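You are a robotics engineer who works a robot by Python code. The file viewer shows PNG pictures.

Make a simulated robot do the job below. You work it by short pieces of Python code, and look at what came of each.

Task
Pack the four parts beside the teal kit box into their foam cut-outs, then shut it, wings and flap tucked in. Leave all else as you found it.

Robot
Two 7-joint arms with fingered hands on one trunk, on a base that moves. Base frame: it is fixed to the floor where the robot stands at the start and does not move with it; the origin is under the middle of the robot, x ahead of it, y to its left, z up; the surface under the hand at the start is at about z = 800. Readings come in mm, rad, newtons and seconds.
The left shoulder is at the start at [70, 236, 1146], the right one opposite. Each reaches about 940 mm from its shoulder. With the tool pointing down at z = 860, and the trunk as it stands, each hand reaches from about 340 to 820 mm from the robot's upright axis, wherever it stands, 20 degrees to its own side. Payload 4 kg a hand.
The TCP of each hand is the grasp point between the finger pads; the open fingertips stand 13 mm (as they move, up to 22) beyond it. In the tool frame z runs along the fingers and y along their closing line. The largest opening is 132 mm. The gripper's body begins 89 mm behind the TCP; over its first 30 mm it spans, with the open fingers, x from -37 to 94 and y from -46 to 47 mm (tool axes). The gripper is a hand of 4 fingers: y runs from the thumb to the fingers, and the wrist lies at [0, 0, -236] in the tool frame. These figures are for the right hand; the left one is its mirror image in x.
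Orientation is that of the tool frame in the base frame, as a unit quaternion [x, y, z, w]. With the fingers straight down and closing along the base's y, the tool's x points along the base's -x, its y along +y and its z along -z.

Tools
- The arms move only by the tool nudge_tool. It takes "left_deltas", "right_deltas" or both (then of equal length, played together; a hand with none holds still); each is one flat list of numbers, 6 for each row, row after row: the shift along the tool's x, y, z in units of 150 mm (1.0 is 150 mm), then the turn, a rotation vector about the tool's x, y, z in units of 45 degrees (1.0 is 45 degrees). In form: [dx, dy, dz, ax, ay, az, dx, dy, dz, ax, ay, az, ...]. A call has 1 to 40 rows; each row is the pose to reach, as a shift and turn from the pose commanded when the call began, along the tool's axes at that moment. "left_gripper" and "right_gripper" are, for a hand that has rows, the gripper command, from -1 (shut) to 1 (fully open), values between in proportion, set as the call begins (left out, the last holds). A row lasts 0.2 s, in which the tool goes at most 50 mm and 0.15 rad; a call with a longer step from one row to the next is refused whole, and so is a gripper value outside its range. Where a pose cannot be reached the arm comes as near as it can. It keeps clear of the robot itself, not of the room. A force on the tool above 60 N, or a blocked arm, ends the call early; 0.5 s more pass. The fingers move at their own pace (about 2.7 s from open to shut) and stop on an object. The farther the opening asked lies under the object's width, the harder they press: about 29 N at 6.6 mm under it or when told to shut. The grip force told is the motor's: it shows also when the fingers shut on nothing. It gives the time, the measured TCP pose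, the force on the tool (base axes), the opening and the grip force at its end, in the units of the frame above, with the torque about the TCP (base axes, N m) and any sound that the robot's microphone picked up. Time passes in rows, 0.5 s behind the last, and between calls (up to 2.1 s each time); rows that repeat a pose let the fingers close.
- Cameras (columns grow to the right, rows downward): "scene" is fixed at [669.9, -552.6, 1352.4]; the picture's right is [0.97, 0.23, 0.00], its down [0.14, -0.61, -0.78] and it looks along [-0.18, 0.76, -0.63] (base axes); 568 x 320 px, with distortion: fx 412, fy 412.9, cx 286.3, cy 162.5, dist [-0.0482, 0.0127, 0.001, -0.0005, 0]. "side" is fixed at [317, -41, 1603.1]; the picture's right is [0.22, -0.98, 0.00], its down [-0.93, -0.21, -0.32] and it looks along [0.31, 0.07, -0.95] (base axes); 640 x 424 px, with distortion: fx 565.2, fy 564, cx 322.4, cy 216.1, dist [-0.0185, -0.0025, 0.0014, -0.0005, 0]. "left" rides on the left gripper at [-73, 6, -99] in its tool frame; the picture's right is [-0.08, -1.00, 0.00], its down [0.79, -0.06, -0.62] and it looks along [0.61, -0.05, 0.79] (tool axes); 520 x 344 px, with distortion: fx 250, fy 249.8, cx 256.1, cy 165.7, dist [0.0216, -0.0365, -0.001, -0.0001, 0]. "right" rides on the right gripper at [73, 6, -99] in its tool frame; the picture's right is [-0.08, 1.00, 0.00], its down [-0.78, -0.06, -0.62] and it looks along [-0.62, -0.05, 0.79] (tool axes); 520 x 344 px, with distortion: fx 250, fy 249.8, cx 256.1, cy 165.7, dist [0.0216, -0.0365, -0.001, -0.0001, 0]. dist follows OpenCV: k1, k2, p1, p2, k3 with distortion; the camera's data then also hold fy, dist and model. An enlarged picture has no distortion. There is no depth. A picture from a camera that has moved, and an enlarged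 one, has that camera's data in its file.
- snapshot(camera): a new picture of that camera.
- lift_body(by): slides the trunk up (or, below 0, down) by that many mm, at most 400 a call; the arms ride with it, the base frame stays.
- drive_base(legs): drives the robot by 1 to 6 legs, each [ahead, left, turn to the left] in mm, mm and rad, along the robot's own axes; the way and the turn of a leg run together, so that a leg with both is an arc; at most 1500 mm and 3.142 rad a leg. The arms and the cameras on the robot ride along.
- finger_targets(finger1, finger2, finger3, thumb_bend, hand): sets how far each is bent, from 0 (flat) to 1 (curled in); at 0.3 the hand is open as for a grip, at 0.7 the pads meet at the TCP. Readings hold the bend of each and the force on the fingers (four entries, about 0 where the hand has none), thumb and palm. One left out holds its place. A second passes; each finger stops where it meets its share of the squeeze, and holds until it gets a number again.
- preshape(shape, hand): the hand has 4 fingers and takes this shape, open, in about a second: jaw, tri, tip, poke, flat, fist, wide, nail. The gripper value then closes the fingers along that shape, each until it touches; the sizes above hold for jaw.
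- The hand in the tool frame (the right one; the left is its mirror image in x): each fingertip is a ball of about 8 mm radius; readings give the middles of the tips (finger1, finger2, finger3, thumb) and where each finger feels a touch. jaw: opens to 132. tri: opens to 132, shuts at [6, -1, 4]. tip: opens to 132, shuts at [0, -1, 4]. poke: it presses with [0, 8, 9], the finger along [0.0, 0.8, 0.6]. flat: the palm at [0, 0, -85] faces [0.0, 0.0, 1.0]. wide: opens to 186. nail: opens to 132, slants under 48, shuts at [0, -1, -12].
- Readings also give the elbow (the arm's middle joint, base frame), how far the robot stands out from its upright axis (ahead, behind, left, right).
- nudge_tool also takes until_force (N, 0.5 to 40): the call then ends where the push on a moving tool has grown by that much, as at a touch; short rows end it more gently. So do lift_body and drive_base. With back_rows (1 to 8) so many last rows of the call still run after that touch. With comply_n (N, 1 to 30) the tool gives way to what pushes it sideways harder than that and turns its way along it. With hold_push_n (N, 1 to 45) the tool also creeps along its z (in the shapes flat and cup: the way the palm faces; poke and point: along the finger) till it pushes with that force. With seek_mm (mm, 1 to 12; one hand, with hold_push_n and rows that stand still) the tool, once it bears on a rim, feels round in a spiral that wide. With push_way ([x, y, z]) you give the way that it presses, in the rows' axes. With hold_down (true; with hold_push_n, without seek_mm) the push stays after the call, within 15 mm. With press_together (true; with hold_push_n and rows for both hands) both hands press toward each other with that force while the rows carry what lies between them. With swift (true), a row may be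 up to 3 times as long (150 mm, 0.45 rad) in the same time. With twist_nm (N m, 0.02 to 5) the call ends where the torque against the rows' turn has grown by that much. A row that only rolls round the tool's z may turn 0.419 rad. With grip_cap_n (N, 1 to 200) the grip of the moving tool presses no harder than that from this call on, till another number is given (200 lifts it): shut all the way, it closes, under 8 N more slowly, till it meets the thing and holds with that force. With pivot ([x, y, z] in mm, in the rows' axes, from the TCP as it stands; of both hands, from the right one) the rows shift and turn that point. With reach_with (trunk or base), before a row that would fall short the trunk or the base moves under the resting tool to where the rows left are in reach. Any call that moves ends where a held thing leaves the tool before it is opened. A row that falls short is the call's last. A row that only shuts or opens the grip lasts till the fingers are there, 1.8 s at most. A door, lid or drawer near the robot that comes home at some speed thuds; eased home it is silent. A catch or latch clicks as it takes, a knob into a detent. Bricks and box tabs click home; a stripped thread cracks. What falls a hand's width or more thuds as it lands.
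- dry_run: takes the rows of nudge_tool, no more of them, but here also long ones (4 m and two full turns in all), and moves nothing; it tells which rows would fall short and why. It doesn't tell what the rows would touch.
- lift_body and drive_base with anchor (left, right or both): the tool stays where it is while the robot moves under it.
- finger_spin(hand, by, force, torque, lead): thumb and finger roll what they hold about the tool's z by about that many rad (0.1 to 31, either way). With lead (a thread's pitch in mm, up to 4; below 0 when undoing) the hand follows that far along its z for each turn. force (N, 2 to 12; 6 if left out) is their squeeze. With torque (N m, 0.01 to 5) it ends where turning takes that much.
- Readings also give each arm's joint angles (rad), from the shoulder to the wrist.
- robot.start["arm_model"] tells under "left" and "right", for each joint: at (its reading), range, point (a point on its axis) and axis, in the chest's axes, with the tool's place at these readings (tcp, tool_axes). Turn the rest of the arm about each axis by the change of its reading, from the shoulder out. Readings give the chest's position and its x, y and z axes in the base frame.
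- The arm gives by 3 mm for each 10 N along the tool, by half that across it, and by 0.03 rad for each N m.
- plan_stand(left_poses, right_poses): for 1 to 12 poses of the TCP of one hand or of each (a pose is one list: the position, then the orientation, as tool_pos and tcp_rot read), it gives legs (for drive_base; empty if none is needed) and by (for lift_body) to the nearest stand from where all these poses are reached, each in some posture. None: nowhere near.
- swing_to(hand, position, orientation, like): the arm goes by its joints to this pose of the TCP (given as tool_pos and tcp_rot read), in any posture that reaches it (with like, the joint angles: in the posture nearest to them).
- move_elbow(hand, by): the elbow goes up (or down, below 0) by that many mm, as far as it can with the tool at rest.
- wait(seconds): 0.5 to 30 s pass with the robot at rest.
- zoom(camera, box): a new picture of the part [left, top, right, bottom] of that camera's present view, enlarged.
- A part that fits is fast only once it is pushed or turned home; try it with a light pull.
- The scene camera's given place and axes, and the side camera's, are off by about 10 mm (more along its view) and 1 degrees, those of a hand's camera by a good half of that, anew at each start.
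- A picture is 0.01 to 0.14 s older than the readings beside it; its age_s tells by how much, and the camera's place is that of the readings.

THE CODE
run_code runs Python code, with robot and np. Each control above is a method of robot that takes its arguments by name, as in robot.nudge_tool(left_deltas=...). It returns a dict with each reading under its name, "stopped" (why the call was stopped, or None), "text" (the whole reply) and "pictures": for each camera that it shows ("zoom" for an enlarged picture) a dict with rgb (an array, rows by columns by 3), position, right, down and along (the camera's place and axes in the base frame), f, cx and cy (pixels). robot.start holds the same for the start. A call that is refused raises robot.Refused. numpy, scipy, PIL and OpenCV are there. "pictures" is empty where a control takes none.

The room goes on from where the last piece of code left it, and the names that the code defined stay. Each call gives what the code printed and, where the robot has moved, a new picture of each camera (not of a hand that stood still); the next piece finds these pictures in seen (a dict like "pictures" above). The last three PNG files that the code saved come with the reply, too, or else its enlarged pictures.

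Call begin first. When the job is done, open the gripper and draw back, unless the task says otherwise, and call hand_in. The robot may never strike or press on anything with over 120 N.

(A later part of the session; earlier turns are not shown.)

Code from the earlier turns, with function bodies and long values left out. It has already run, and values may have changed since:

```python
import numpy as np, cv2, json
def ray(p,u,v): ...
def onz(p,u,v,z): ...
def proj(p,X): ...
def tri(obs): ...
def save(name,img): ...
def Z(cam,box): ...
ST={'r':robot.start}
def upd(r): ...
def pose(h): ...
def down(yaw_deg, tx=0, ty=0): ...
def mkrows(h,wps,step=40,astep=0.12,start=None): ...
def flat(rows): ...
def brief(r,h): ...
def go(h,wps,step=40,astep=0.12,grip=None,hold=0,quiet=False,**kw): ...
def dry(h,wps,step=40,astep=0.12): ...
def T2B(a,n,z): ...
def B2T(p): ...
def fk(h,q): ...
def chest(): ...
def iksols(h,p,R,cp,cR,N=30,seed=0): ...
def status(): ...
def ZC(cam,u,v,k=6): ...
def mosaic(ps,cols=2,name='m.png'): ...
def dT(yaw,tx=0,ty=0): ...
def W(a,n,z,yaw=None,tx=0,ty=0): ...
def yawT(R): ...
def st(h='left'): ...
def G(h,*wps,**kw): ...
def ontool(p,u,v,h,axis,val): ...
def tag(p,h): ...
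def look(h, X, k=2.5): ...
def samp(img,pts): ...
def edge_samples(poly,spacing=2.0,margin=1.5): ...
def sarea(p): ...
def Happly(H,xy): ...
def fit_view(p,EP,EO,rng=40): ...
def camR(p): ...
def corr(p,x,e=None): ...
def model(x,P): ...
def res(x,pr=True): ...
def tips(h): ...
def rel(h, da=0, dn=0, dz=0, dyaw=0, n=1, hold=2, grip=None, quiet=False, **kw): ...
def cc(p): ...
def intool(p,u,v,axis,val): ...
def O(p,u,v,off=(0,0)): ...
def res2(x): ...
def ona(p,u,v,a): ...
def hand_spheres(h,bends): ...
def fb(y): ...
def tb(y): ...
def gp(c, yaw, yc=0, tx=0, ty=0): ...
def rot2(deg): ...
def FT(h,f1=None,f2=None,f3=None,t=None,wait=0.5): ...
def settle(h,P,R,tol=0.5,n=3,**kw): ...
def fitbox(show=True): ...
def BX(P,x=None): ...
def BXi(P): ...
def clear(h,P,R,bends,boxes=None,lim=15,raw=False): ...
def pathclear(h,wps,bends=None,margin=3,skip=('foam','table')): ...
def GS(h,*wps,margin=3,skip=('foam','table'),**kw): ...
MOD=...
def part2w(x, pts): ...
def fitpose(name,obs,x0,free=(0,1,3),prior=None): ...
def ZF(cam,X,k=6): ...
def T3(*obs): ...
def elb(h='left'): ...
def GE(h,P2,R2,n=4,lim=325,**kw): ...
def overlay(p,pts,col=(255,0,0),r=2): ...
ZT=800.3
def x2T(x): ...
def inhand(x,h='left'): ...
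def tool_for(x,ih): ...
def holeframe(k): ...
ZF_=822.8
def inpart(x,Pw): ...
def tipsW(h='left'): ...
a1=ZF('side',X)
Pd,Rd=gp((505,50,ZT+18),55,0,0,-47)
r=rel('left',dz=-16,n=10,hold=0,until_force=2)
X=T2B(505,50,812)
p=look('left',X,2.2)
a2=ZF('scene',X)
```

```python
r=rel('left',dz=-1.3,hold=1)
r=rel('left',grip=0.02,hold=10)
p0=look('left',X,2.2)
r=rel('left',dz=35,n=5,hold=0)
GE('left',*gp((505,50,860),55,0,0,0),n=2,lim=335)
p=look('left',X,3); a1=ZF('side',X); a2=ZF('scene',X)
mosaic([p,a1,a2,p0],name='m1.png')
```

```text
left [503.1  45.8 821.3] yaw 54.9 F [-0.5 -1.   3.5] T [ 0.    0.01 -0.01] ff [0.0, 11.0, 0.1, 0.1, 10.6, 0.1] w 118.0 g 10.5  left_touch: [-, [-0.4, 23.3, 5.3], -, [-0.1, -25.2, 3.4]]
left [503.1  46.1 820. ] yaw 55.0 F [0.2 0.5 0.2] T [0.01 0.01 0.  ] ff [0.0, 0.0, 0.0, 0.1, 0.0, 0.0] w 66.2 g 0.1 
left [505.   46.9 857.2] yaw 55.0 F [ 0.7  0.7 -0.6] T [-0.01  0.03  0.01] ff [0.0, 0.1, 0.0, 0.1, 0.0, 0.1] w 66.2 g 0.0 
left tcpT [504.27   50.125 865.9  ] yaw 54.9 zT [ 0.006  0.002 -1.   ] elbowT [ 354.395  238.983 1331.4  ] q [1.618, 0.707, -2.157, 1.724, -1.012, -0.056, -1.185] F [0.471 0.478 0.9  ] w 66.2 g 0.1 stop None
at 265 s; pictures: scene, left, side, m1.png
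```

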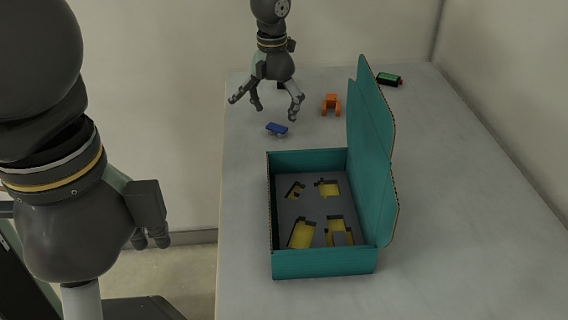

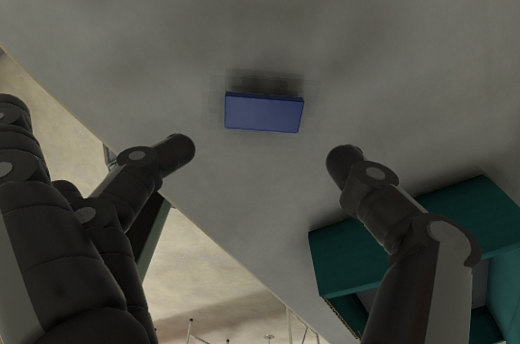

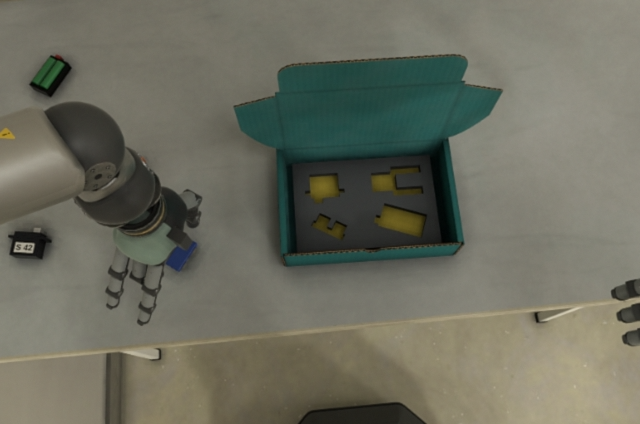

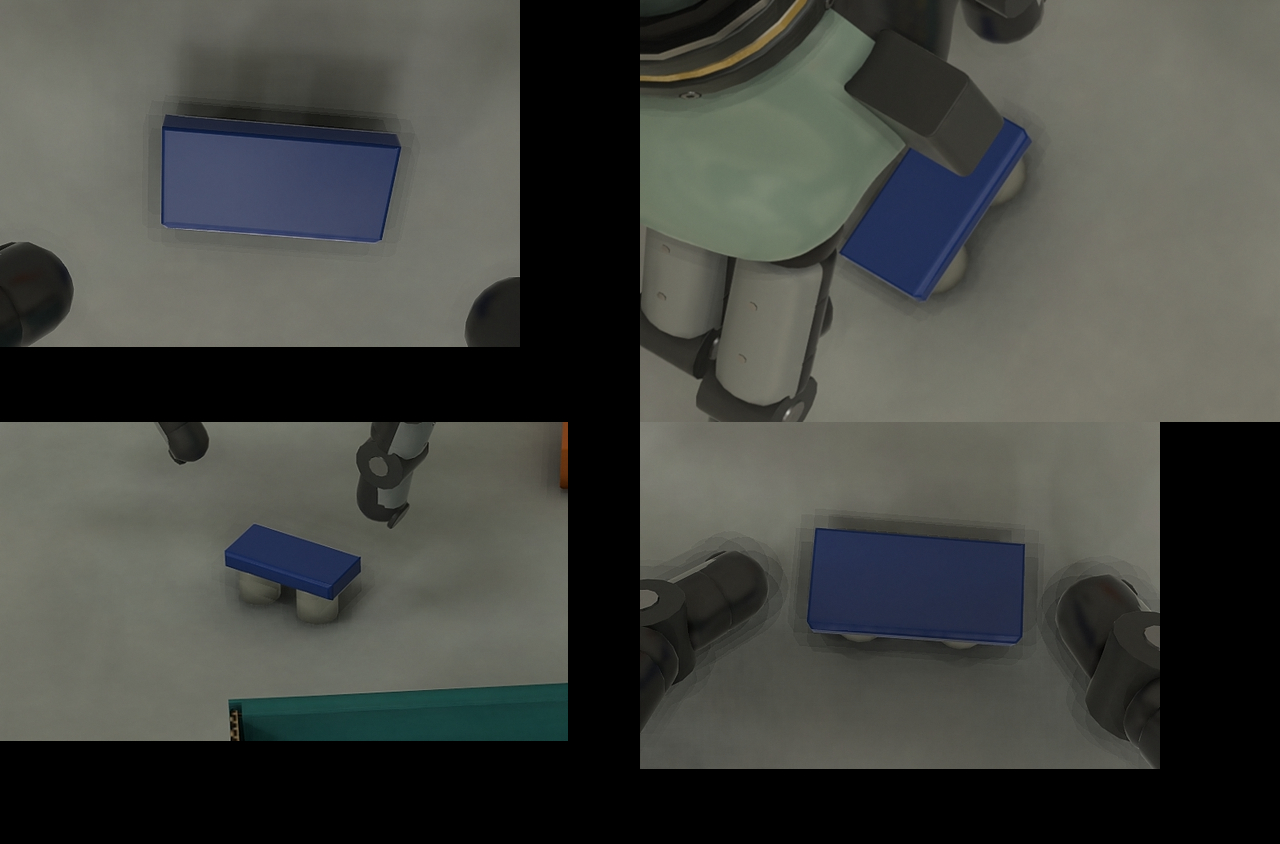

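```python
oh=[(p,'fl_back',163,127),(p,'nr_back',400,148),(p,'fl_can',165,115),(p,'nr_can',397,135),(p,'fl_back_b',162,225),(p,'nr_back_b',382,241)]
oc=[(a2,'fl_back',255,524-422),(a2,'nr_back',360,558-422),(a2,'nr_can',361,571-422),(a2,'fl_back_b',224,552-422),(a2,'nr_back_b',331,588-422)]
os_=[(a1,'fl_back',841-640,252),(a1,'fl_back_b',917-640,297),(a1,'nr_back_b',1026-640,133)]
x0=[500,43,820.8,55,0,90]
fitpose('sens',oh,x0,free=(0,1,3)); fitpose('sens',oc+os_,x0,free=(0,1,2,3))
xs=fitpose('sens',oh+oc+os_,x0,free=(0,1,2,3))
cpt=B2T(part2w(xs,[(3.2,0,14.5)]))[0]; print(cpt)
Pg,Rg=gp(cpt,xs[3],-0.7,0,38)
print(clear('left',Pg,Rg,[0.25,.5,0.25,.5]))
dry('left',[(Pg+[0,0,30],Rg),(Pg,Rg)])
GE('left',Pg+[0,0,30],Rg,n=4,lim=330,step=12)
```

```text
pose [502.44  43.71 820.8   54.49   0.    90.  ] res [0.32 0.37 0.56 0.49 0.35 0.63]
pose [501.68  44.89 820.83  54.54   0.    90.  ] res [0.22 0.15 0.29 0.32 0.32 0.41 0.16 0.66]
pose [501.97  44.22 821.36  54.34   0.    90.  ] res [0.35 0.69 0.11 0.96 0.43 1.22 0.22 0.52 0.33 0.19 0.27 0.68 0.58 1.39]
[510.423  56.002 818.158]
[('table/f1', 14.7), ('table/f1tip', -3.2), ('table/f2tip', 9.0), ('table/thtip', 7.8)]
every row is in reach
left fingertips at the last pose, as now bent (base frame): [[379.0, 268.0, 815.0], [428.0, 223.0, 815.0], [369.0, 232.0, 842.0], [509.0, 199.0, 817.0]]
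left tcpT [509.954  59.529 850.4  ] yaw 54.4 zT [-0.363 -0.5   -0.787] elbowT [ 362.733  211.249 1278.2  ] q [1.442, 0.613, -2.203, 1.037, -0.97, 0.901, -1.689] F [ 0.473  0.162 -0.1  ] w 66.2 g 0.0 stop None
at 269 s; pictures: scene, left, side
```

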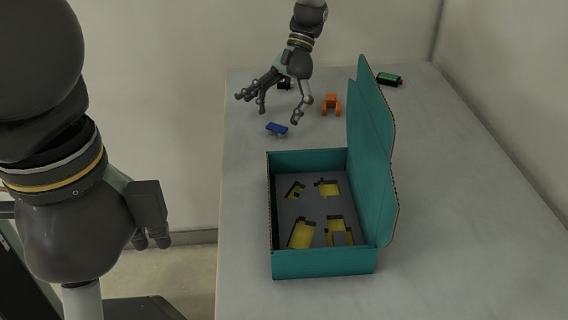

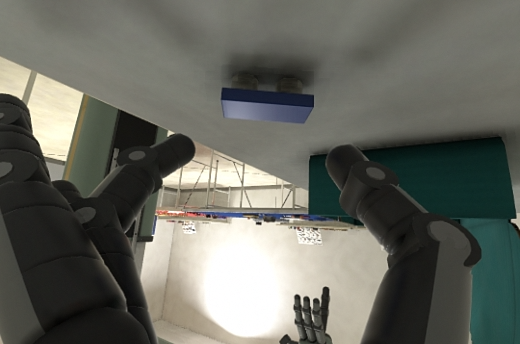

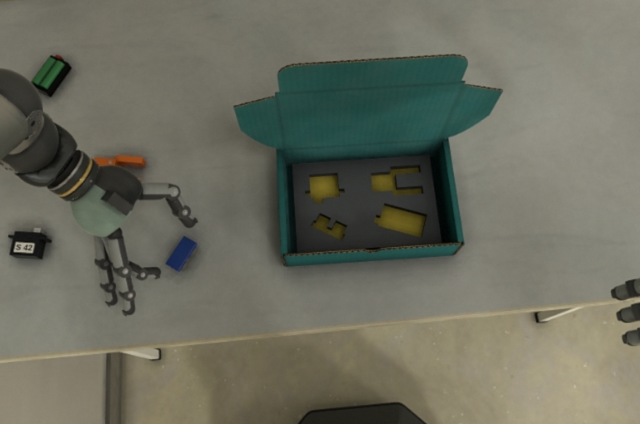

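```python
r=GS('left',(Pg,Rg),step=5,hold=2); print(B2T(Pg),tips('left'))
X=T2B(*cpt)
p=look('left',X,2.2); a1=ZF('side',X); a2=ZF('scene',X)
im=overlay(p,tipsW()[[1,3]]); P,R=pose('left')
for y in (-24,24):
    uv=proj(cc(p),P+R.apply([0,y,4.3]))[0]; cv2.circle(im,(int(uv[0]),int(uv[1])),3,(0,255,0),-1)
mosaic([im,overlay(a1,tipsW()[[1,3]]),overlay(a2,tipsW()[[1,3]])],name='m1.png')
```

```text
left tcpT [512.753  57.463 822.5  ] yaw 54.5 zT [-0.356 -0.502 -0.788] elbowT [ 372.492  196.301 1257.2  ] q [1.379, 0.564, -2.218, 0.946, -0.922, 0.922, -1.698] F [-0.63  -0.321  0.4  ] w 66.2 g 0.1 stop None
[511.469  58.662 821.704] [[443.897 137.937 818.285]
 [476.951  78.555 818.923]
 [423.782 106.553 845.188]
 [546.873  30.728 820.406]]
at 270 s; pictures: scene, left, side, m1.png
```

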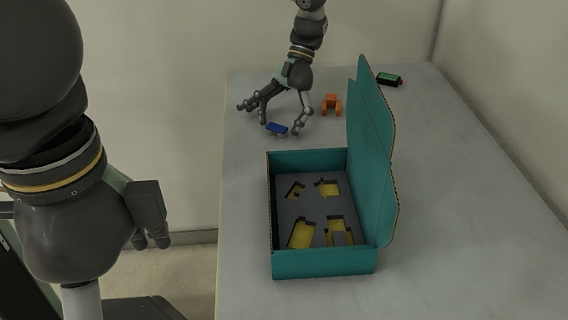

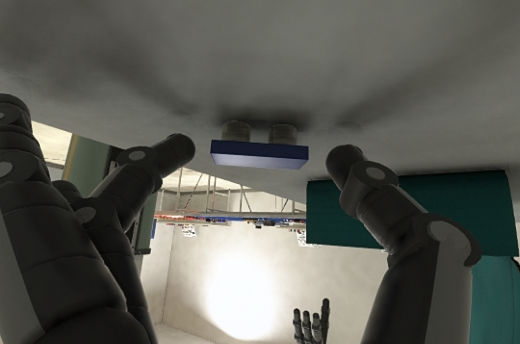

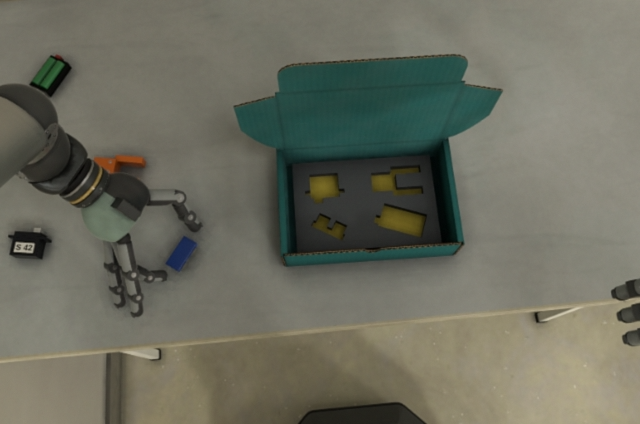

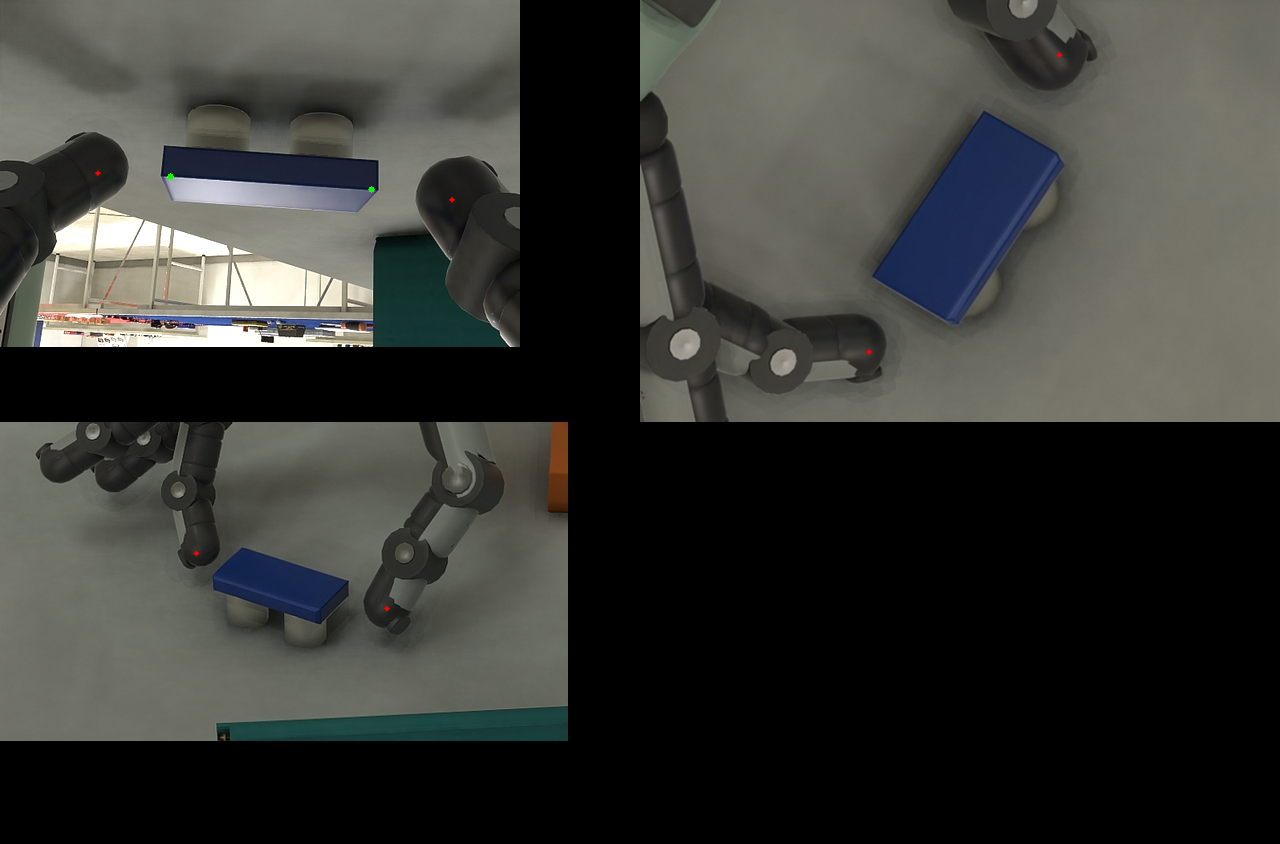

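```python
r=rel('left',dz=-1.3,hold=1)
r=rel('left',grip=-0.42,hold=12); print(r['left_bend'])
p0=look('left',X,2.2)
r=rel('left',dz=14,n=5); print(r['left_bend'])
r=FT('left',f1=0,f3=0,wait=3)
p=look('left',X+[0,0,14],2.2)
mosaic([p0,p],name='m1.png')
```

```text
left [512.8  57.9 821.4] yaw 54.4 F [-0.2  0.5 -0.8] T [-0.02 -0.    0.01] ff [0.0, 0.1, 0.0, 0.0, 0.0, 0.0] w 66.2 g 0.0 
left [512.5  58.3 821.2] yaw 54.3 F [-0.5  0.2  1. ] T [ 0.13  0.11 -0.03] ff [1.7, 10.6, 0.0, 0.1, 10.6, 0.0] w 43.8 g 11.9  left_touch: [[-27.1, 83.7, 7.1], [0.1, 23.1, 5.8], -, [-0.1, -25.0, 3.0]]
[0.21, 0.58, 0.26, 0.56]
left [513.2  58.7 834.7] yaw 54.3 F [-0.3 -0.9  0.9] T [0.03 0.01 0.  ] ff [0.1, 10.4, 0.0, 0.0, 10.4, 0.0] w 43.8 g 11.4  left_touch: [-, [0.1, 22.9, 5.0], -, [0.5, -25.0, 3.0]]
[0.25, 0.58, 0.26, 0.56]
bend [0.06, 0.58, 0.09, 0.56] tips [[-23.7, 97.5, -9.3], [-0.7, 28.9, 4.6], [22.6, 95.9, -7.3], [-0.2, -31.1, 2.8]] ff [0.0, 10.3, 0.0, 0.1, 10.4, 0.0] touch [None, [0.1, 22.5, 4.6], None, [-0.3, -25.7, 2.7]] F [ 0.2  0.2 -0.6]
at 280 s; pictures: scene, left, side, m1.png
```

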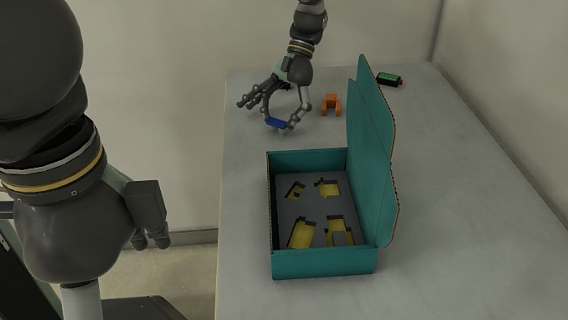

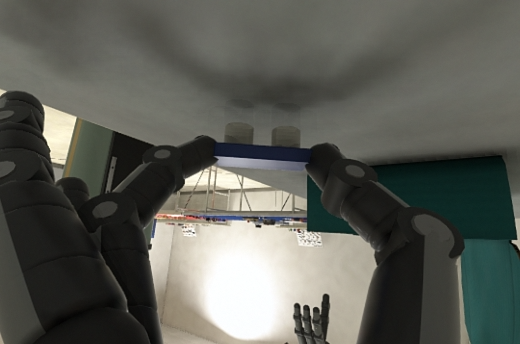

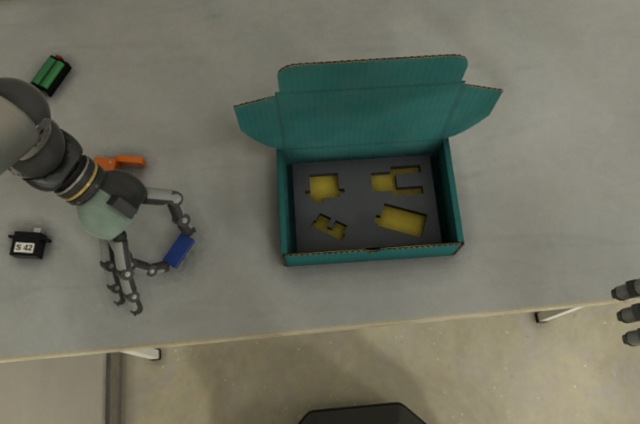

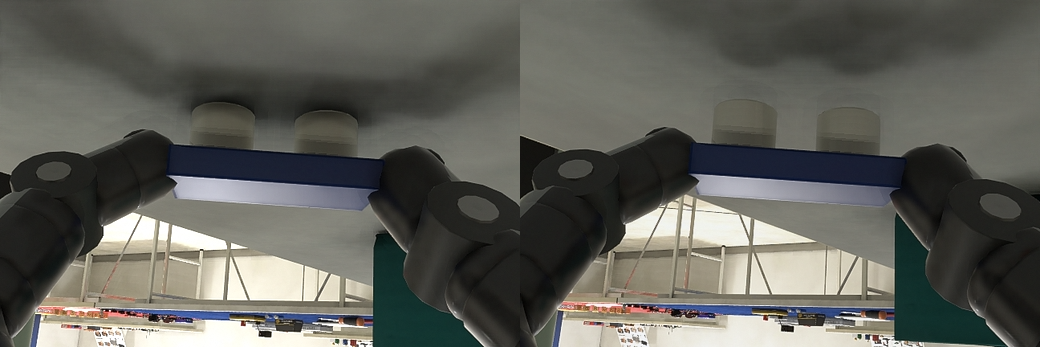

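```python
r=FT('left',f3=0,wait=1)
GE('left',*gp((520,70,836),65,0,0,0),n=1,lim=335,astep=.08,step=10)
Pd,Rd=gp((530,75,ZT+17),70,0,0,-46)
GE('left',Pd+[0,0,12],Rd,n=2,lim=335,astep=.08,step=10); print(tips('left'),ST['r']['left_finger forces'])
r=rel('left',dz=-16,n=10,hold=0,until_force=2.5); print(tips('left'))
X=T2B(530,75,812)
p=look('left',X,2.2); a2=ZF('scene',X)
mosaic([p,a2],name='m1.png')
```

```text
bend [0.0, 0.58, 0.01, 0.56] tips [[-23.0, 102.8, -13.1], [-0.7, 28.9, 4.6], [22.8, 102.0, -11.9], [-0.2, -31.1, 2.8]] ff [0.0, 10.3, 0.0, 0.0, 10.4, 0.0] touch [None, [-0.2, 23.1, 4.8], None, [-0.2, -24.4, 3.6]] F [ 0.1  0.7 -0.3]
left tcpT [520.408  69.696 842.   ] yaw 65.1 zT [ 0.003 -0.001 -1.   ] elbowT [ 349.537  241.507 1309.6  ] q [1.529, 0.723, -2.103, 1.606, -1.007, -0.058, -1.124] F [ 0.342  0.73  -0.3  ] w 122.5 g 10.0 stop None
left tcpT [530.36   70.879 832.8  ] yaw 69.8 zT [ 0.249  0.674 -0.695] elbowT [ 411.174   45.466 1262.5  ] q [1.421, 0.098, -2.363, 1.391, -1.47, -0.417, -0.407] F [-0.033  0.221  0.8  ] w 122.4 g 10.2 stop None
[[436.075 112.517 858.195]
 [504.547  84.402 830.036]
 [426.219  83.133 824.443]
 [560.299  62.174 831.071]] [0.1, 10.3, 0.0, 0.0, 10.2, 0.0]
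left [530.2  70.6 820.6] yaw 69.7 F [-0.1 -0.3  0.1] T [ 0.03  0.01 -0.02] ff [0.1, 10.4, 0.0, 0.0, 10.4, 0.0] w 122.4 g 10.5 stopped in row 10 (left hand): the force on the tool changed by as much as was asked; the commanded pose now lies on the row's line, as far along as the tool got left_touch: [-, [-0.2, 24.3, 5.0], -, [-0.2, -24.4, 2.6]]
[[435.984 112.551 845.879]
 [504.382  84.183 817.795]
 [426.048  83.036 812.266]
 [560.094  61.856 818.887]]
at 290 s; pictures: scene, left, side, m1.png
```

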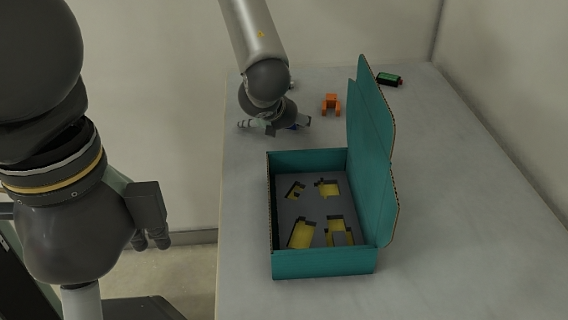

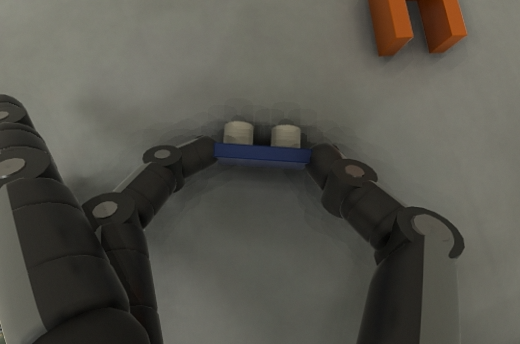

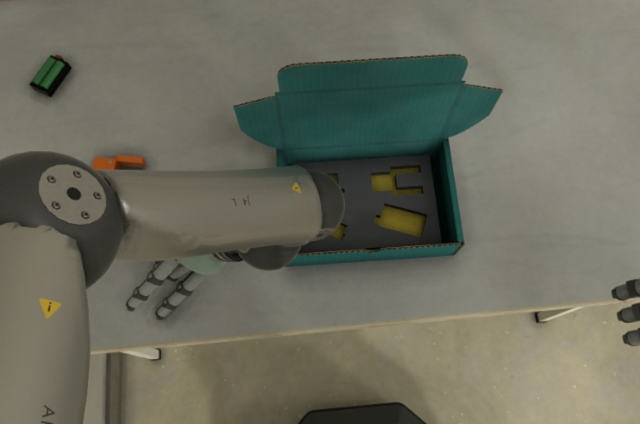

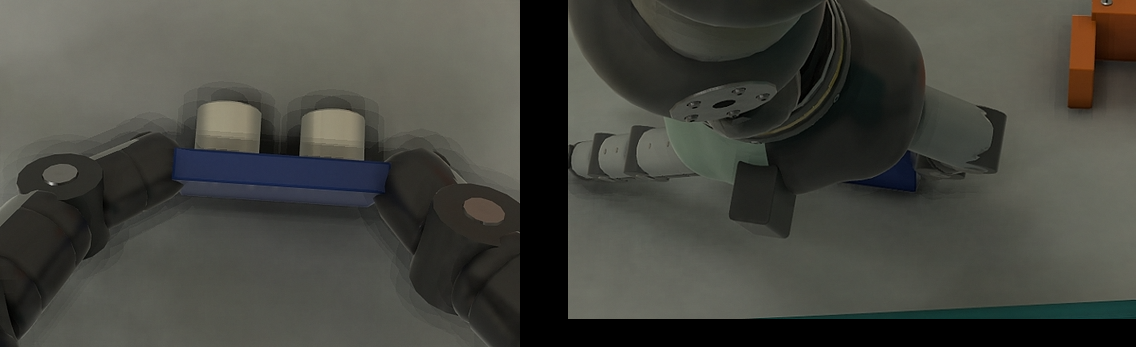

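```python
r=rel('left',dz=-1.2,hold=1)
r=rel('left',grip=0.02,hold=10)
r=rel('left',dz=35,n=5,hold=0)
GE('left',*gp((530,75,870),40,0,0,0),n=2,lim=335)
r=upd(robot.preshape(shape='jaw',hand='left'))
r=rel('left',grip=-0.3,hold=8)
GE('left',*gp((533,78,860),-20,0,0,0),n=2,lim=335)
p=look('left',X,3); a1=ZF('side',X); a2=ZF('scene',X)
mosaic([p,a1,a2],name='m1.png')
```

```text
left [530.2  70.7 820.5] yaw 69.7 F [0.5 0.2 0.9] T [ 0.03 -0.02 -0.01] ff [0.1, 10.4, 0.0, 0.1, 10.5, 0.1] w 122.4 g 10.8  left_touch: [-, [0.5, 23.8, 5.0], -, [0.2, -24.1, 2.2]]
left [529.4  70.9 819.3] yaw 69.7 F [-0.1 -0.3 -0.6] T [ 0.02  0.03 -0.01] ff [0.0, 0.1, 0.1, 0.0, 0.0, 0.0] w 66.5 g 0.0 
left [530.4  71.8 853.7] yaw 69.7 F [ 0.2 -0.7  0.1] T [ 0.02  0.02 -0.02] ff [0.1, 0.1, 0.0, 0.1, 0.0, 0.0] w 66.6 g 0.0 
left tcpT [530.22   72.712 875.4  ] yaw 40.1 zT [ 0.  0. -1.] elbowT [ 350.971  240.095 1332.2  ] q [1.616, 0.721, -2.135, 1.621, -1.031, 0.005, -1.546] F [-0.918  0.088 -0.1  ] w 66.6 g 0.2 stop None
left [530.4  72.6 875.7] yaw 40.2 F [ 0.1  0.2 -0.8] T [0.03 0.   0.04] ff [0.0, 0.0, 0.0, 0.0, 0.1, 0.1] w 45.8 g 0.1 
left tcpT [532.302  77.503 865.   ] yaw -20.1 zT [ 0.004 -0.001 -1.   ] elbowT [ 353.604  234.929 1339.7  ] q [1.662, 0.695, -2.238, 1.614, -0.956, 0.038, -2.578] F [ 0.159 -0.157 -0.3  ] w 45.8 g 0.1 stop None
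at 306 s; pictures: scene, left, side, m1.png
```

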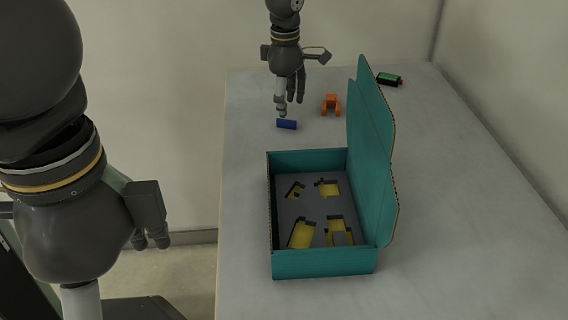

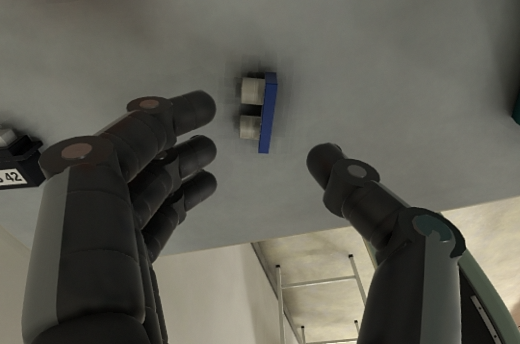

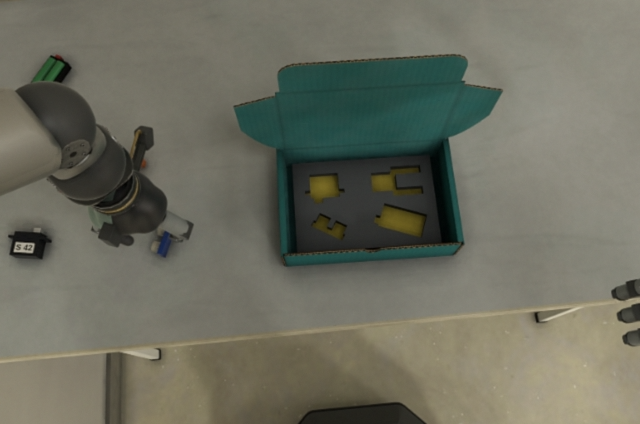

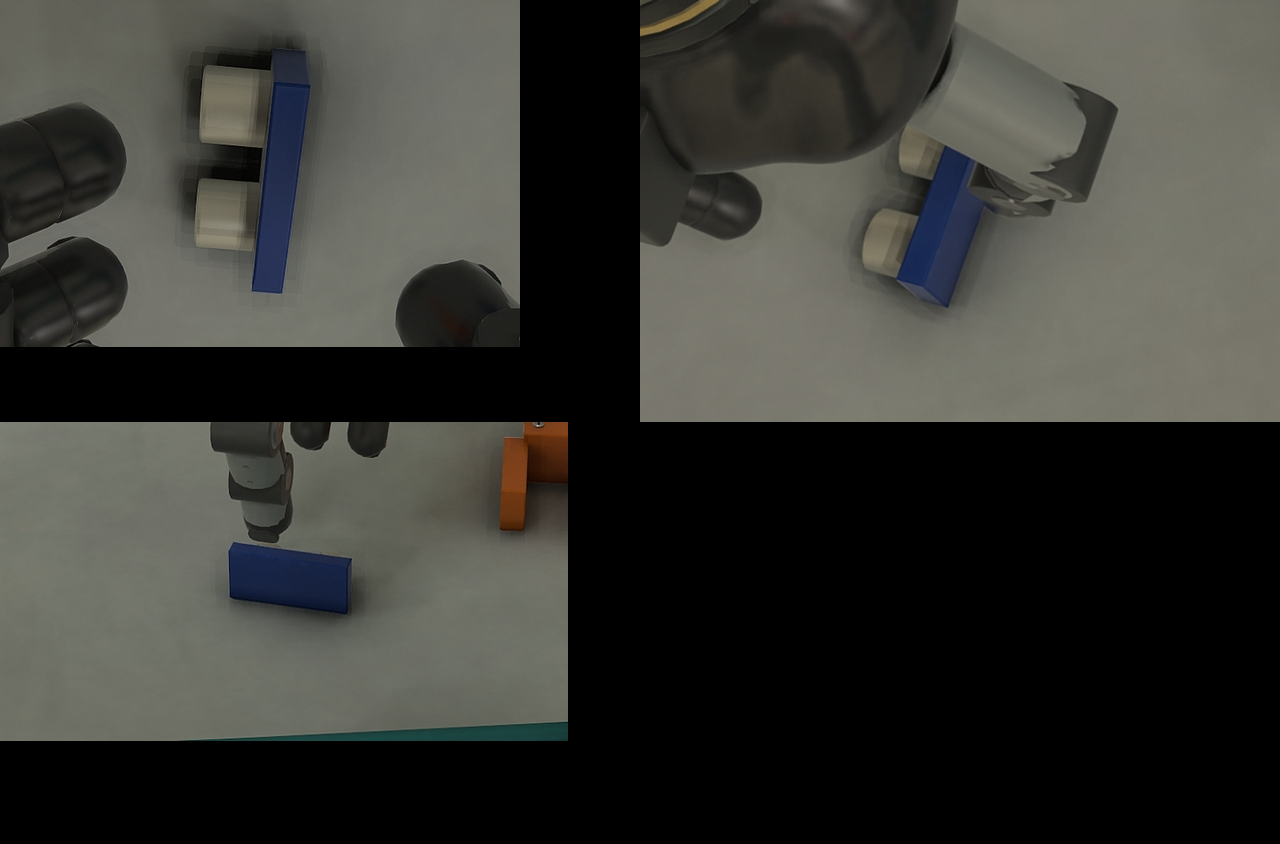

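```python
oh=[(p,'nr_can',273,83),(p,'nr_back',309,85),(p,'fl_can',252,291),(p,'fl_back',282,293)]
oc=[(a2,'fl_back',229,550-422),(a2,'fl_can',233,543-422),(a2,'nr_back',349,567-422),(a2,'nr_can',352,559-422),(a2,'fl_back_b',230,598-422),(a2,'nr_back_b',347,612-422)]
os_=[(a1,'fl_can',897-640,277),(a1,'fl_back',922-640,286),(a1,'fl_back_b',948-640,307)]
x0=[530,70,ZT,70]
fitpose('sens',oh,x0); fitpose('sens',oc+os_,x0,free=(0,1,2,3))
xs=fitpose('sens',oh+oc+os_,x0,free=(0,1,2,3))
cpt=B2T(part2w(xs,[(3.2,0,17)]))[0]; print(cpt)
Pg,Rg=gp(cpt,xs[3]+180,-0.7,0,0)
o_,Ro=x2T(xs); IH=(Rg.inv().apply(o_-Pg),Rg.inv()*Ro)
o,a,Q=holeframe('sens')
for dz in (60,40,20,5,-3,-6):
  for b in ([0,.57,0,.56],[0,.53,0,.53]):
    Pt,Rt=tool_for([o[0],o[1],ZF_+dz,a],IH); print(dz,B2T(Pt),round(yawT(Rt)),clear('left',Pt,Rt,b,lim=10))
```

```text
pose [530.79  71.86 800.3   69.94   0.     0.  ] res [0.47 0.62 0.62 0.6 ]
pose [531.5   73.72 801.33  70.22   0.     0.  ] res [0.31 0.39 0.56 0.63 0.31 0.88 0.34 0.39 0.33]
pose [531.36  72.33 802.23  69.32   0.     0.  ] res [0.57 0.94 0.53 1.07 0.13 0.6  0.59 0.4  0.32 1.11 0.95 1.15 0.51]
[532.488  75.321 819.226]
60 [ 521.371 -160.201  904.3  ] 149 []
60 [ 521.371 -160.201  904.3  ] 149 []
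40 [ 521.371 -160.201  884.3  ] 149 []
40 [ 521.371 -160.201  884.3  ] 149 []
20 [ 521.371 -160.201  864.3  ] 149 [('front/f3tip', 6.5)]
20 [ 521.371 -160.201  864.3  ] 149 [('front/f3tip', 6.5)]
5 [ 521.371 -160.201  849.3  ] 149 [('front/f3tip', 0.0), ('left/th', 10.0)]
5 [ 521.371 -160.201  849.3  ] 149 [('front/f2', 8.8), ('front/f2tip', 9.9), ('front/f3tip', 0.0), ('left/th', 8.0), ('left/thtip', 9.7)]
-3 [ 521.371 -160.201  841.3  ] 149 [('front/f2', 9.9), ('front/f3', 9.0), ('front/f3tip', 0.0), ('left/th', 6.7), ('foam/f2tip', 5.0), ('foam/thtip', 4.0)]
-3 [ 521.371 -160.201  841.3  ] 149 [('front/f2', 8.0), ('front/f2tip', 9.9), ('front/f3', 9.0), ('front/f3tip', 0.0), ('left/th', 5.3), ('left/thtip', 9.7), ('foam/f2tip', 5.0), ('foam/thtip', 4.0)]
-6 [ 521.371 -160.201  838.3  ] 149 [('front/f2', 9.5), ('front/f3', 7.7), ('front/f3tip', 0.0), ('left/th', 5.5), ('foam/f2tip', 2.0), ('foam/thtip', 1.0)]
-6 [ 521.371 -160.201  838.3  ] 149 [('front/f2', 7.6), ('front/f2tip', 9.9), ('front/f3', 7.7), ('front/f3tip', 0.0), ('left/th', 4.2), ('left/thtip', 9.7), ('foam/f2tip', 2.0), ('foam/thtip', 1.0)]
at 306 s; pictures: none, as the robot has not moved
```

```python
r=rel('left',dz=20,n=2,hold=0,quiet=True)
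GS('left',W(533,76,885,70),W(533,76,885,160),astep=.14)
GS('left',W(533,76,885,xs[3]+180),astep=.14)
r=upd(robot.preshape(shape='tip',hand='left'))
r=rel('left',grip=0.0,hold=8,grip_cap_n=12)
cpt[2]=ZT+17.5
Pg,Rg=gp(cpt,xs[3]+180,-0.7,0,0)
GS('left',(Pg,Rg),step=8,hold=2); print(B2T(Pg),tips('left'))
X=T2B(*cpt)
p=look('left',X,2.2); a1=ZF('side',X); a2=ZF('scene',X)
im=overlay(p,part2w(xs,list(MOD['sens'].values()))); P,R=pose('left')
for y in (-24,24):
    uv=proj(cc(p),P+R.apply([0,y,4.3]))[0]; cv2.circle(im,(int(uv[0]),int(uv[1])),3,(0,255,0),-1)
mosaic([im,overlay(a1,tipsW()[[1,3]]),overlay(a2,tipsW()[[1,3]])],name='m1.png')
```

```text
left tcpT [534.331  76.949 884.8  ] yaw 160.3 zT [-0.    -0.006 -1.   ] elbowT [ 329.049  257.733 1289.8  ] q [1.393, 0.796, -1.744, 1.574, -1.264, -0.122, 0.428] F [ 0.254 -0.188  0.2  ] w 45.8 g 0.0 stop None
left tcpT [531.563  74.904 883.9  ] yaw 249.2 zT [-0.002 -0.001 -1.   ] elbowT [ 329.376  260.36  1279.6  ] q [1.381, 0.798, -1.707, 1.585, -1.299, -0.136, 1.988] F [0.692 0.511 0.5  ] w 45.8 g 0.0 stop None
left [531.7  75.  884. ] yaw 248.8 F [-0.5 -0.8 -0.3] T [-0.01  0.   -0.01] ff [0.0, 0.0, 0.0, 0.0, 0.1, 0.0] w 66.3 g 0.0 
left tcpT [534.459  76.697 823.2  ] yaw 249.6 zT [ 0.001  0.003 -1.   ] elbowT [ 332.91   248.907 1245.7  ] q [1.272, 0.749, -1.731, 1.466, -1.182, -0.182, 1.915] F [-0.221 -0.033  0.   ] w 66.3 g 0.1 stop None
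[533.143  75.074 822.3  ] [[622.436  19.238 834.928]
 [572.778  62.972 817.999]
 [639.176  61.023 835.056]
 [493.956  92.01  819.303]]
at 322 s; pictures: scene, left, side, m1.png
```

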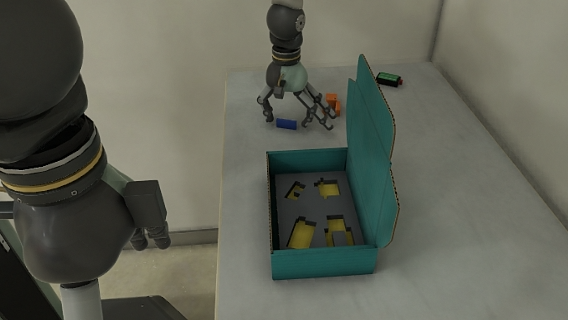

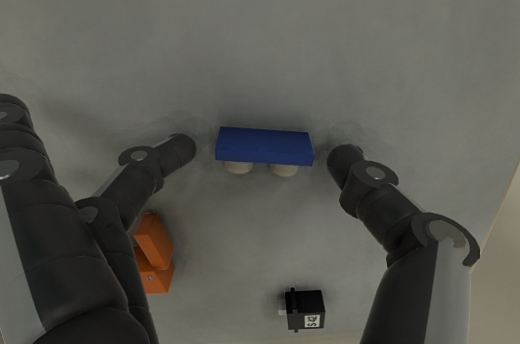

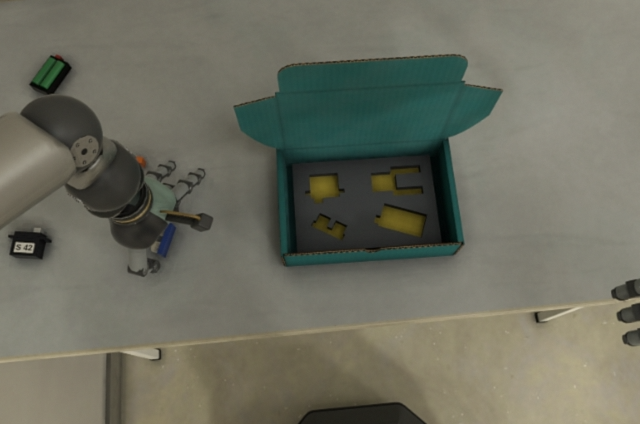

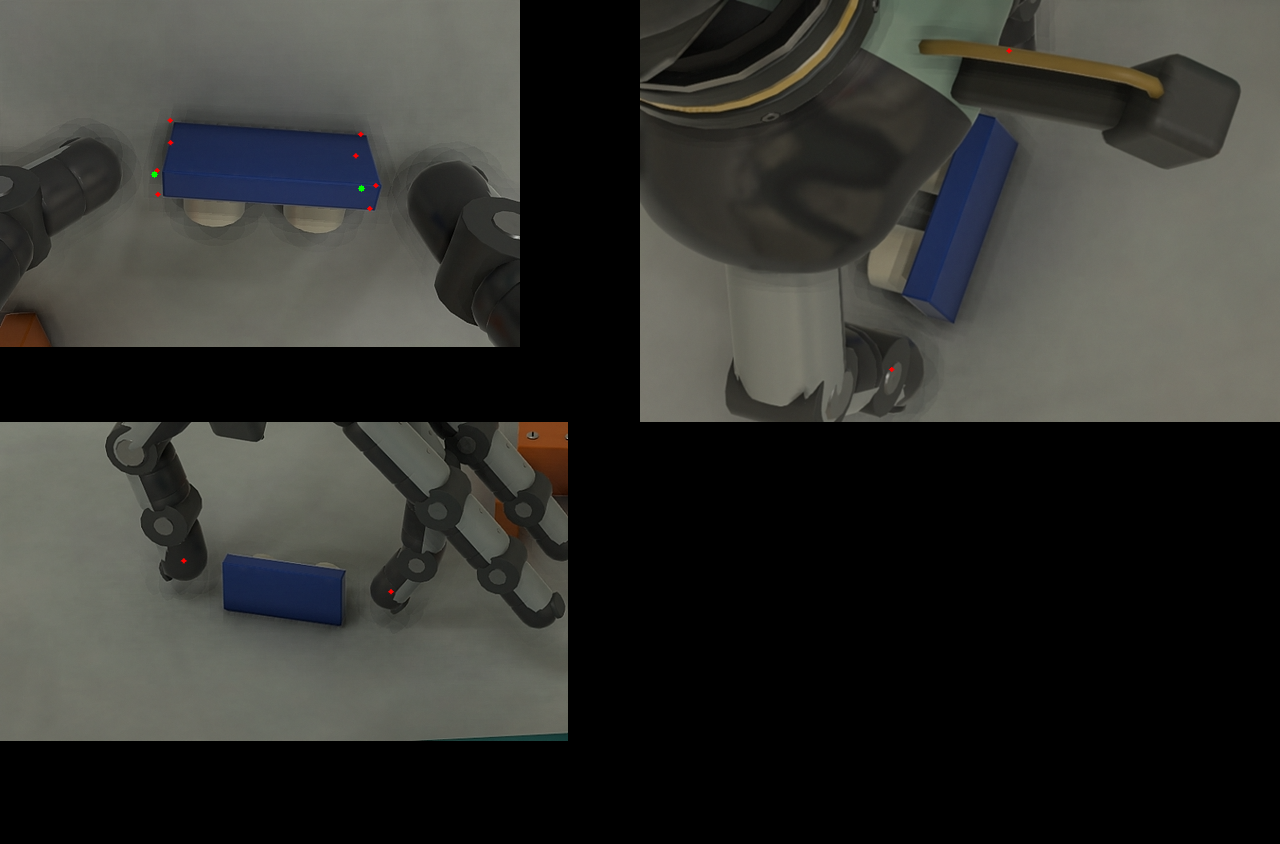

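```python
oh=[(p,'nr_back_b',174,122),(p,'fl_back_b',366,135),(p,'nr_back',164,171),(p,'fl_back',380,185),(p,'nr_can',164,196),(p,'fl_can',375,210)]
xa=fitpose('sens',oh,np.r_[xs[:2],801.3,xs[3]]); xb=fitpose('sens',oh,xs,free=(0,1,2,3))
for x_ in (xs,xa,xb): print(inpart(x_,tipsW()[[1,3]]))
e=np.array([3.2,0,17.3])-inpart(xb,tipsW()[[1,3]]).mean(0); d=B2T(x2T(xb)[1].apply(e)); print(d)
r=rel('left',*d,hold=2)
p=look('left',X,2.2); im=p['rgb'].copy(); P,R=pose('left')
for y in (-24.7,23.3):
    uv=proj(cc(p),P+R.apply([0,y,4.3]))[0]; cv2.circle(im,(int(uv[0]),int(uv[1])),3,(0,255,0),-1)
mosaic([im,ZF('side',X)],name='m1.png')
```

```text
pose [530.35  73.62 801.3   69.58   0.     0.  ] res [0.46 0.36 0.18 0.19 0.18 0.37]
pose [530.24  73.15 802.07  69.56   0.     0.  ] res [0.32 0.21 0.29 0.32 0.11 0.22]
[[  5.877 -42.055  15.773]
 [  5.204  41.943  17.077]]
[[  4.815 -43.474  16.699]
 [  4.533  40.526  18.003]]
[[  5.312 -43.416  15.93 ]
 [  4.998  40.584  17.235]]
[-2.01  -1.338  0.718]
left [531.9  76.  825. ] yaw 249.6 F [0.7 0.2 0.2] T [ 0.01 -0.01  0.02] ff [0.0, 0.1, 0.1, 0.0, 0.0, 0.1] w 66.3 g 0.1
at 322 s; pictures: scene, side, m1.png
```

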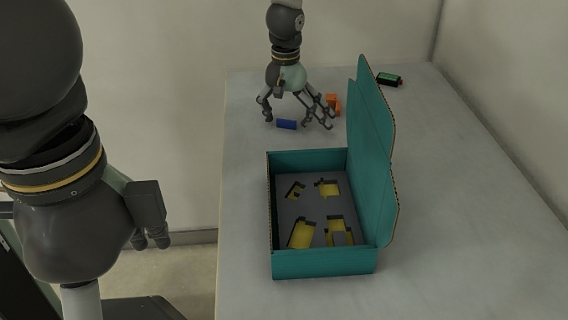

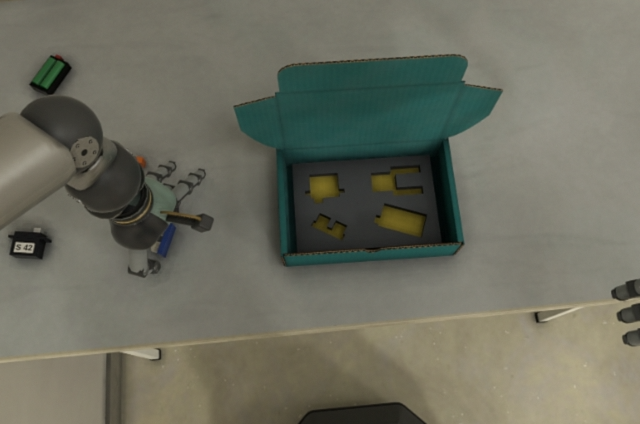

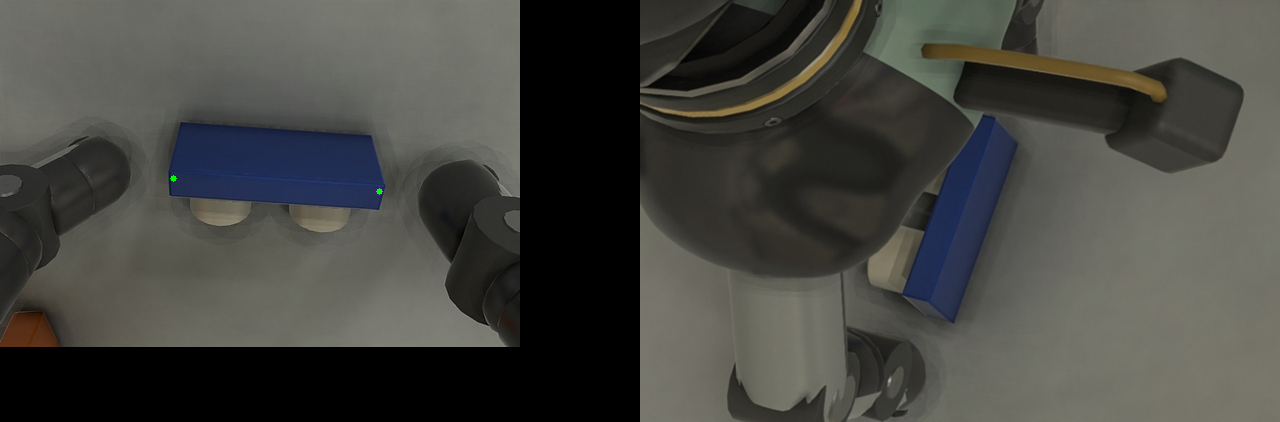

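```python
r=rel('left',da=-0.2,dn=-0.5,dz=-1.6,hold=2)
r=rel('left',grip=-0.42,hold=12); print(r['left_bend'])
r=rel('left',dz=14,n=5); print(r['left_bend'])
r=FT('left',f1=0,f3=0.33,wait=3)
r=FT('left',f1=0,wait=1.5)
GE('left',*W(530,70,845,149),n=2,lim=335,astep=.1)
P,R=pose('left'); X=P+R.apply([5,0,10])
p=look('left',X,2.5); a1=ZF('side',X); a2=ZF('scene',X)
mosaic([p,a1,a2],name='m1.png')
```

```text
left [531.4  74.5 821.5] yaw 249.6 F [ 1.3 -0.3  0. ] T [-0.01 -0.02 -0.01] ff [0.0, 0.0, 0.0, 0.0, 0.0, 0.1] w 66.3 g 0.1 
left [532.5  74.7 821.7] yaw 249.6 F [-0.6  0.6 -0.9] T [ 0.01 -0.03  0.01] ff [0.0, 10.6, 0.0, 0.0, 10.7, 0.0] w 43.5 g 12.2  left_touch: [-, [0.1, 23.1, 4.6], -, [-0.3, -25.1, 3.2]]
[0.27, 0.58, 0.22, 0.56]
left [531.3  74.2 836.2] yaw 249.6 F [-0.6 -1.2 -0.3] T [-0.02  0.03 -0.02] ff [0.1, 10.6, 0.1, 0.0, 10.6, 0.1] w 43.5 g 12.3  left_touch: [-, [0.2, 23.0, 4.3], -, [0.2, -25.4, 3.2]]
[0.27, 0.58, 0.22, 0.56]
bend [0.05, 0.58, 0.26, 0.56] tips [[-22.5, 98.9, -9.2], [1.1, 28.0, 4.7], [23.2, 78.8, 3.1], [0.6, -31.7, 2.4]] ff [0.0, 10.6, 0.0, 0.0, 10.7, 0.0] touch [None, [0.5, 23.5, 4.0], None, [0.1, -25.6, 3.2]] F [-0.2 -0.2  0.7]
bend [0.0, 0.58, 0.3, 0.56] tips [[-22.3, 102.9, -13.6], [1.1, 28.0, 4.7], [22.2, 73.6, 4.6], [0.6, -31.7, 2.4]] ff [0.1, 10.6, 0.1, 0.1, 10.6, 0.0] touch [None, [0.1, 22.3, 5.7], None, [0.4, -24.9, 2.8]] F [ 0.7 -0.5 -0.5]
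left tcpT [531.202  68.292 845.7  ] yaw 149.3 zT [-0.002  0.001 -1.   ] elbowT [ 348.194  239.315 1296.6  ] q [1.478, 0.724, -2.002, 1.555, -1.075, -0.063, 0.297] F [-0.183 -0.887  0.6  ] w 123.1 g 10.1 stop None
at 339 s; pictures: scene, left, side, m1.png
```

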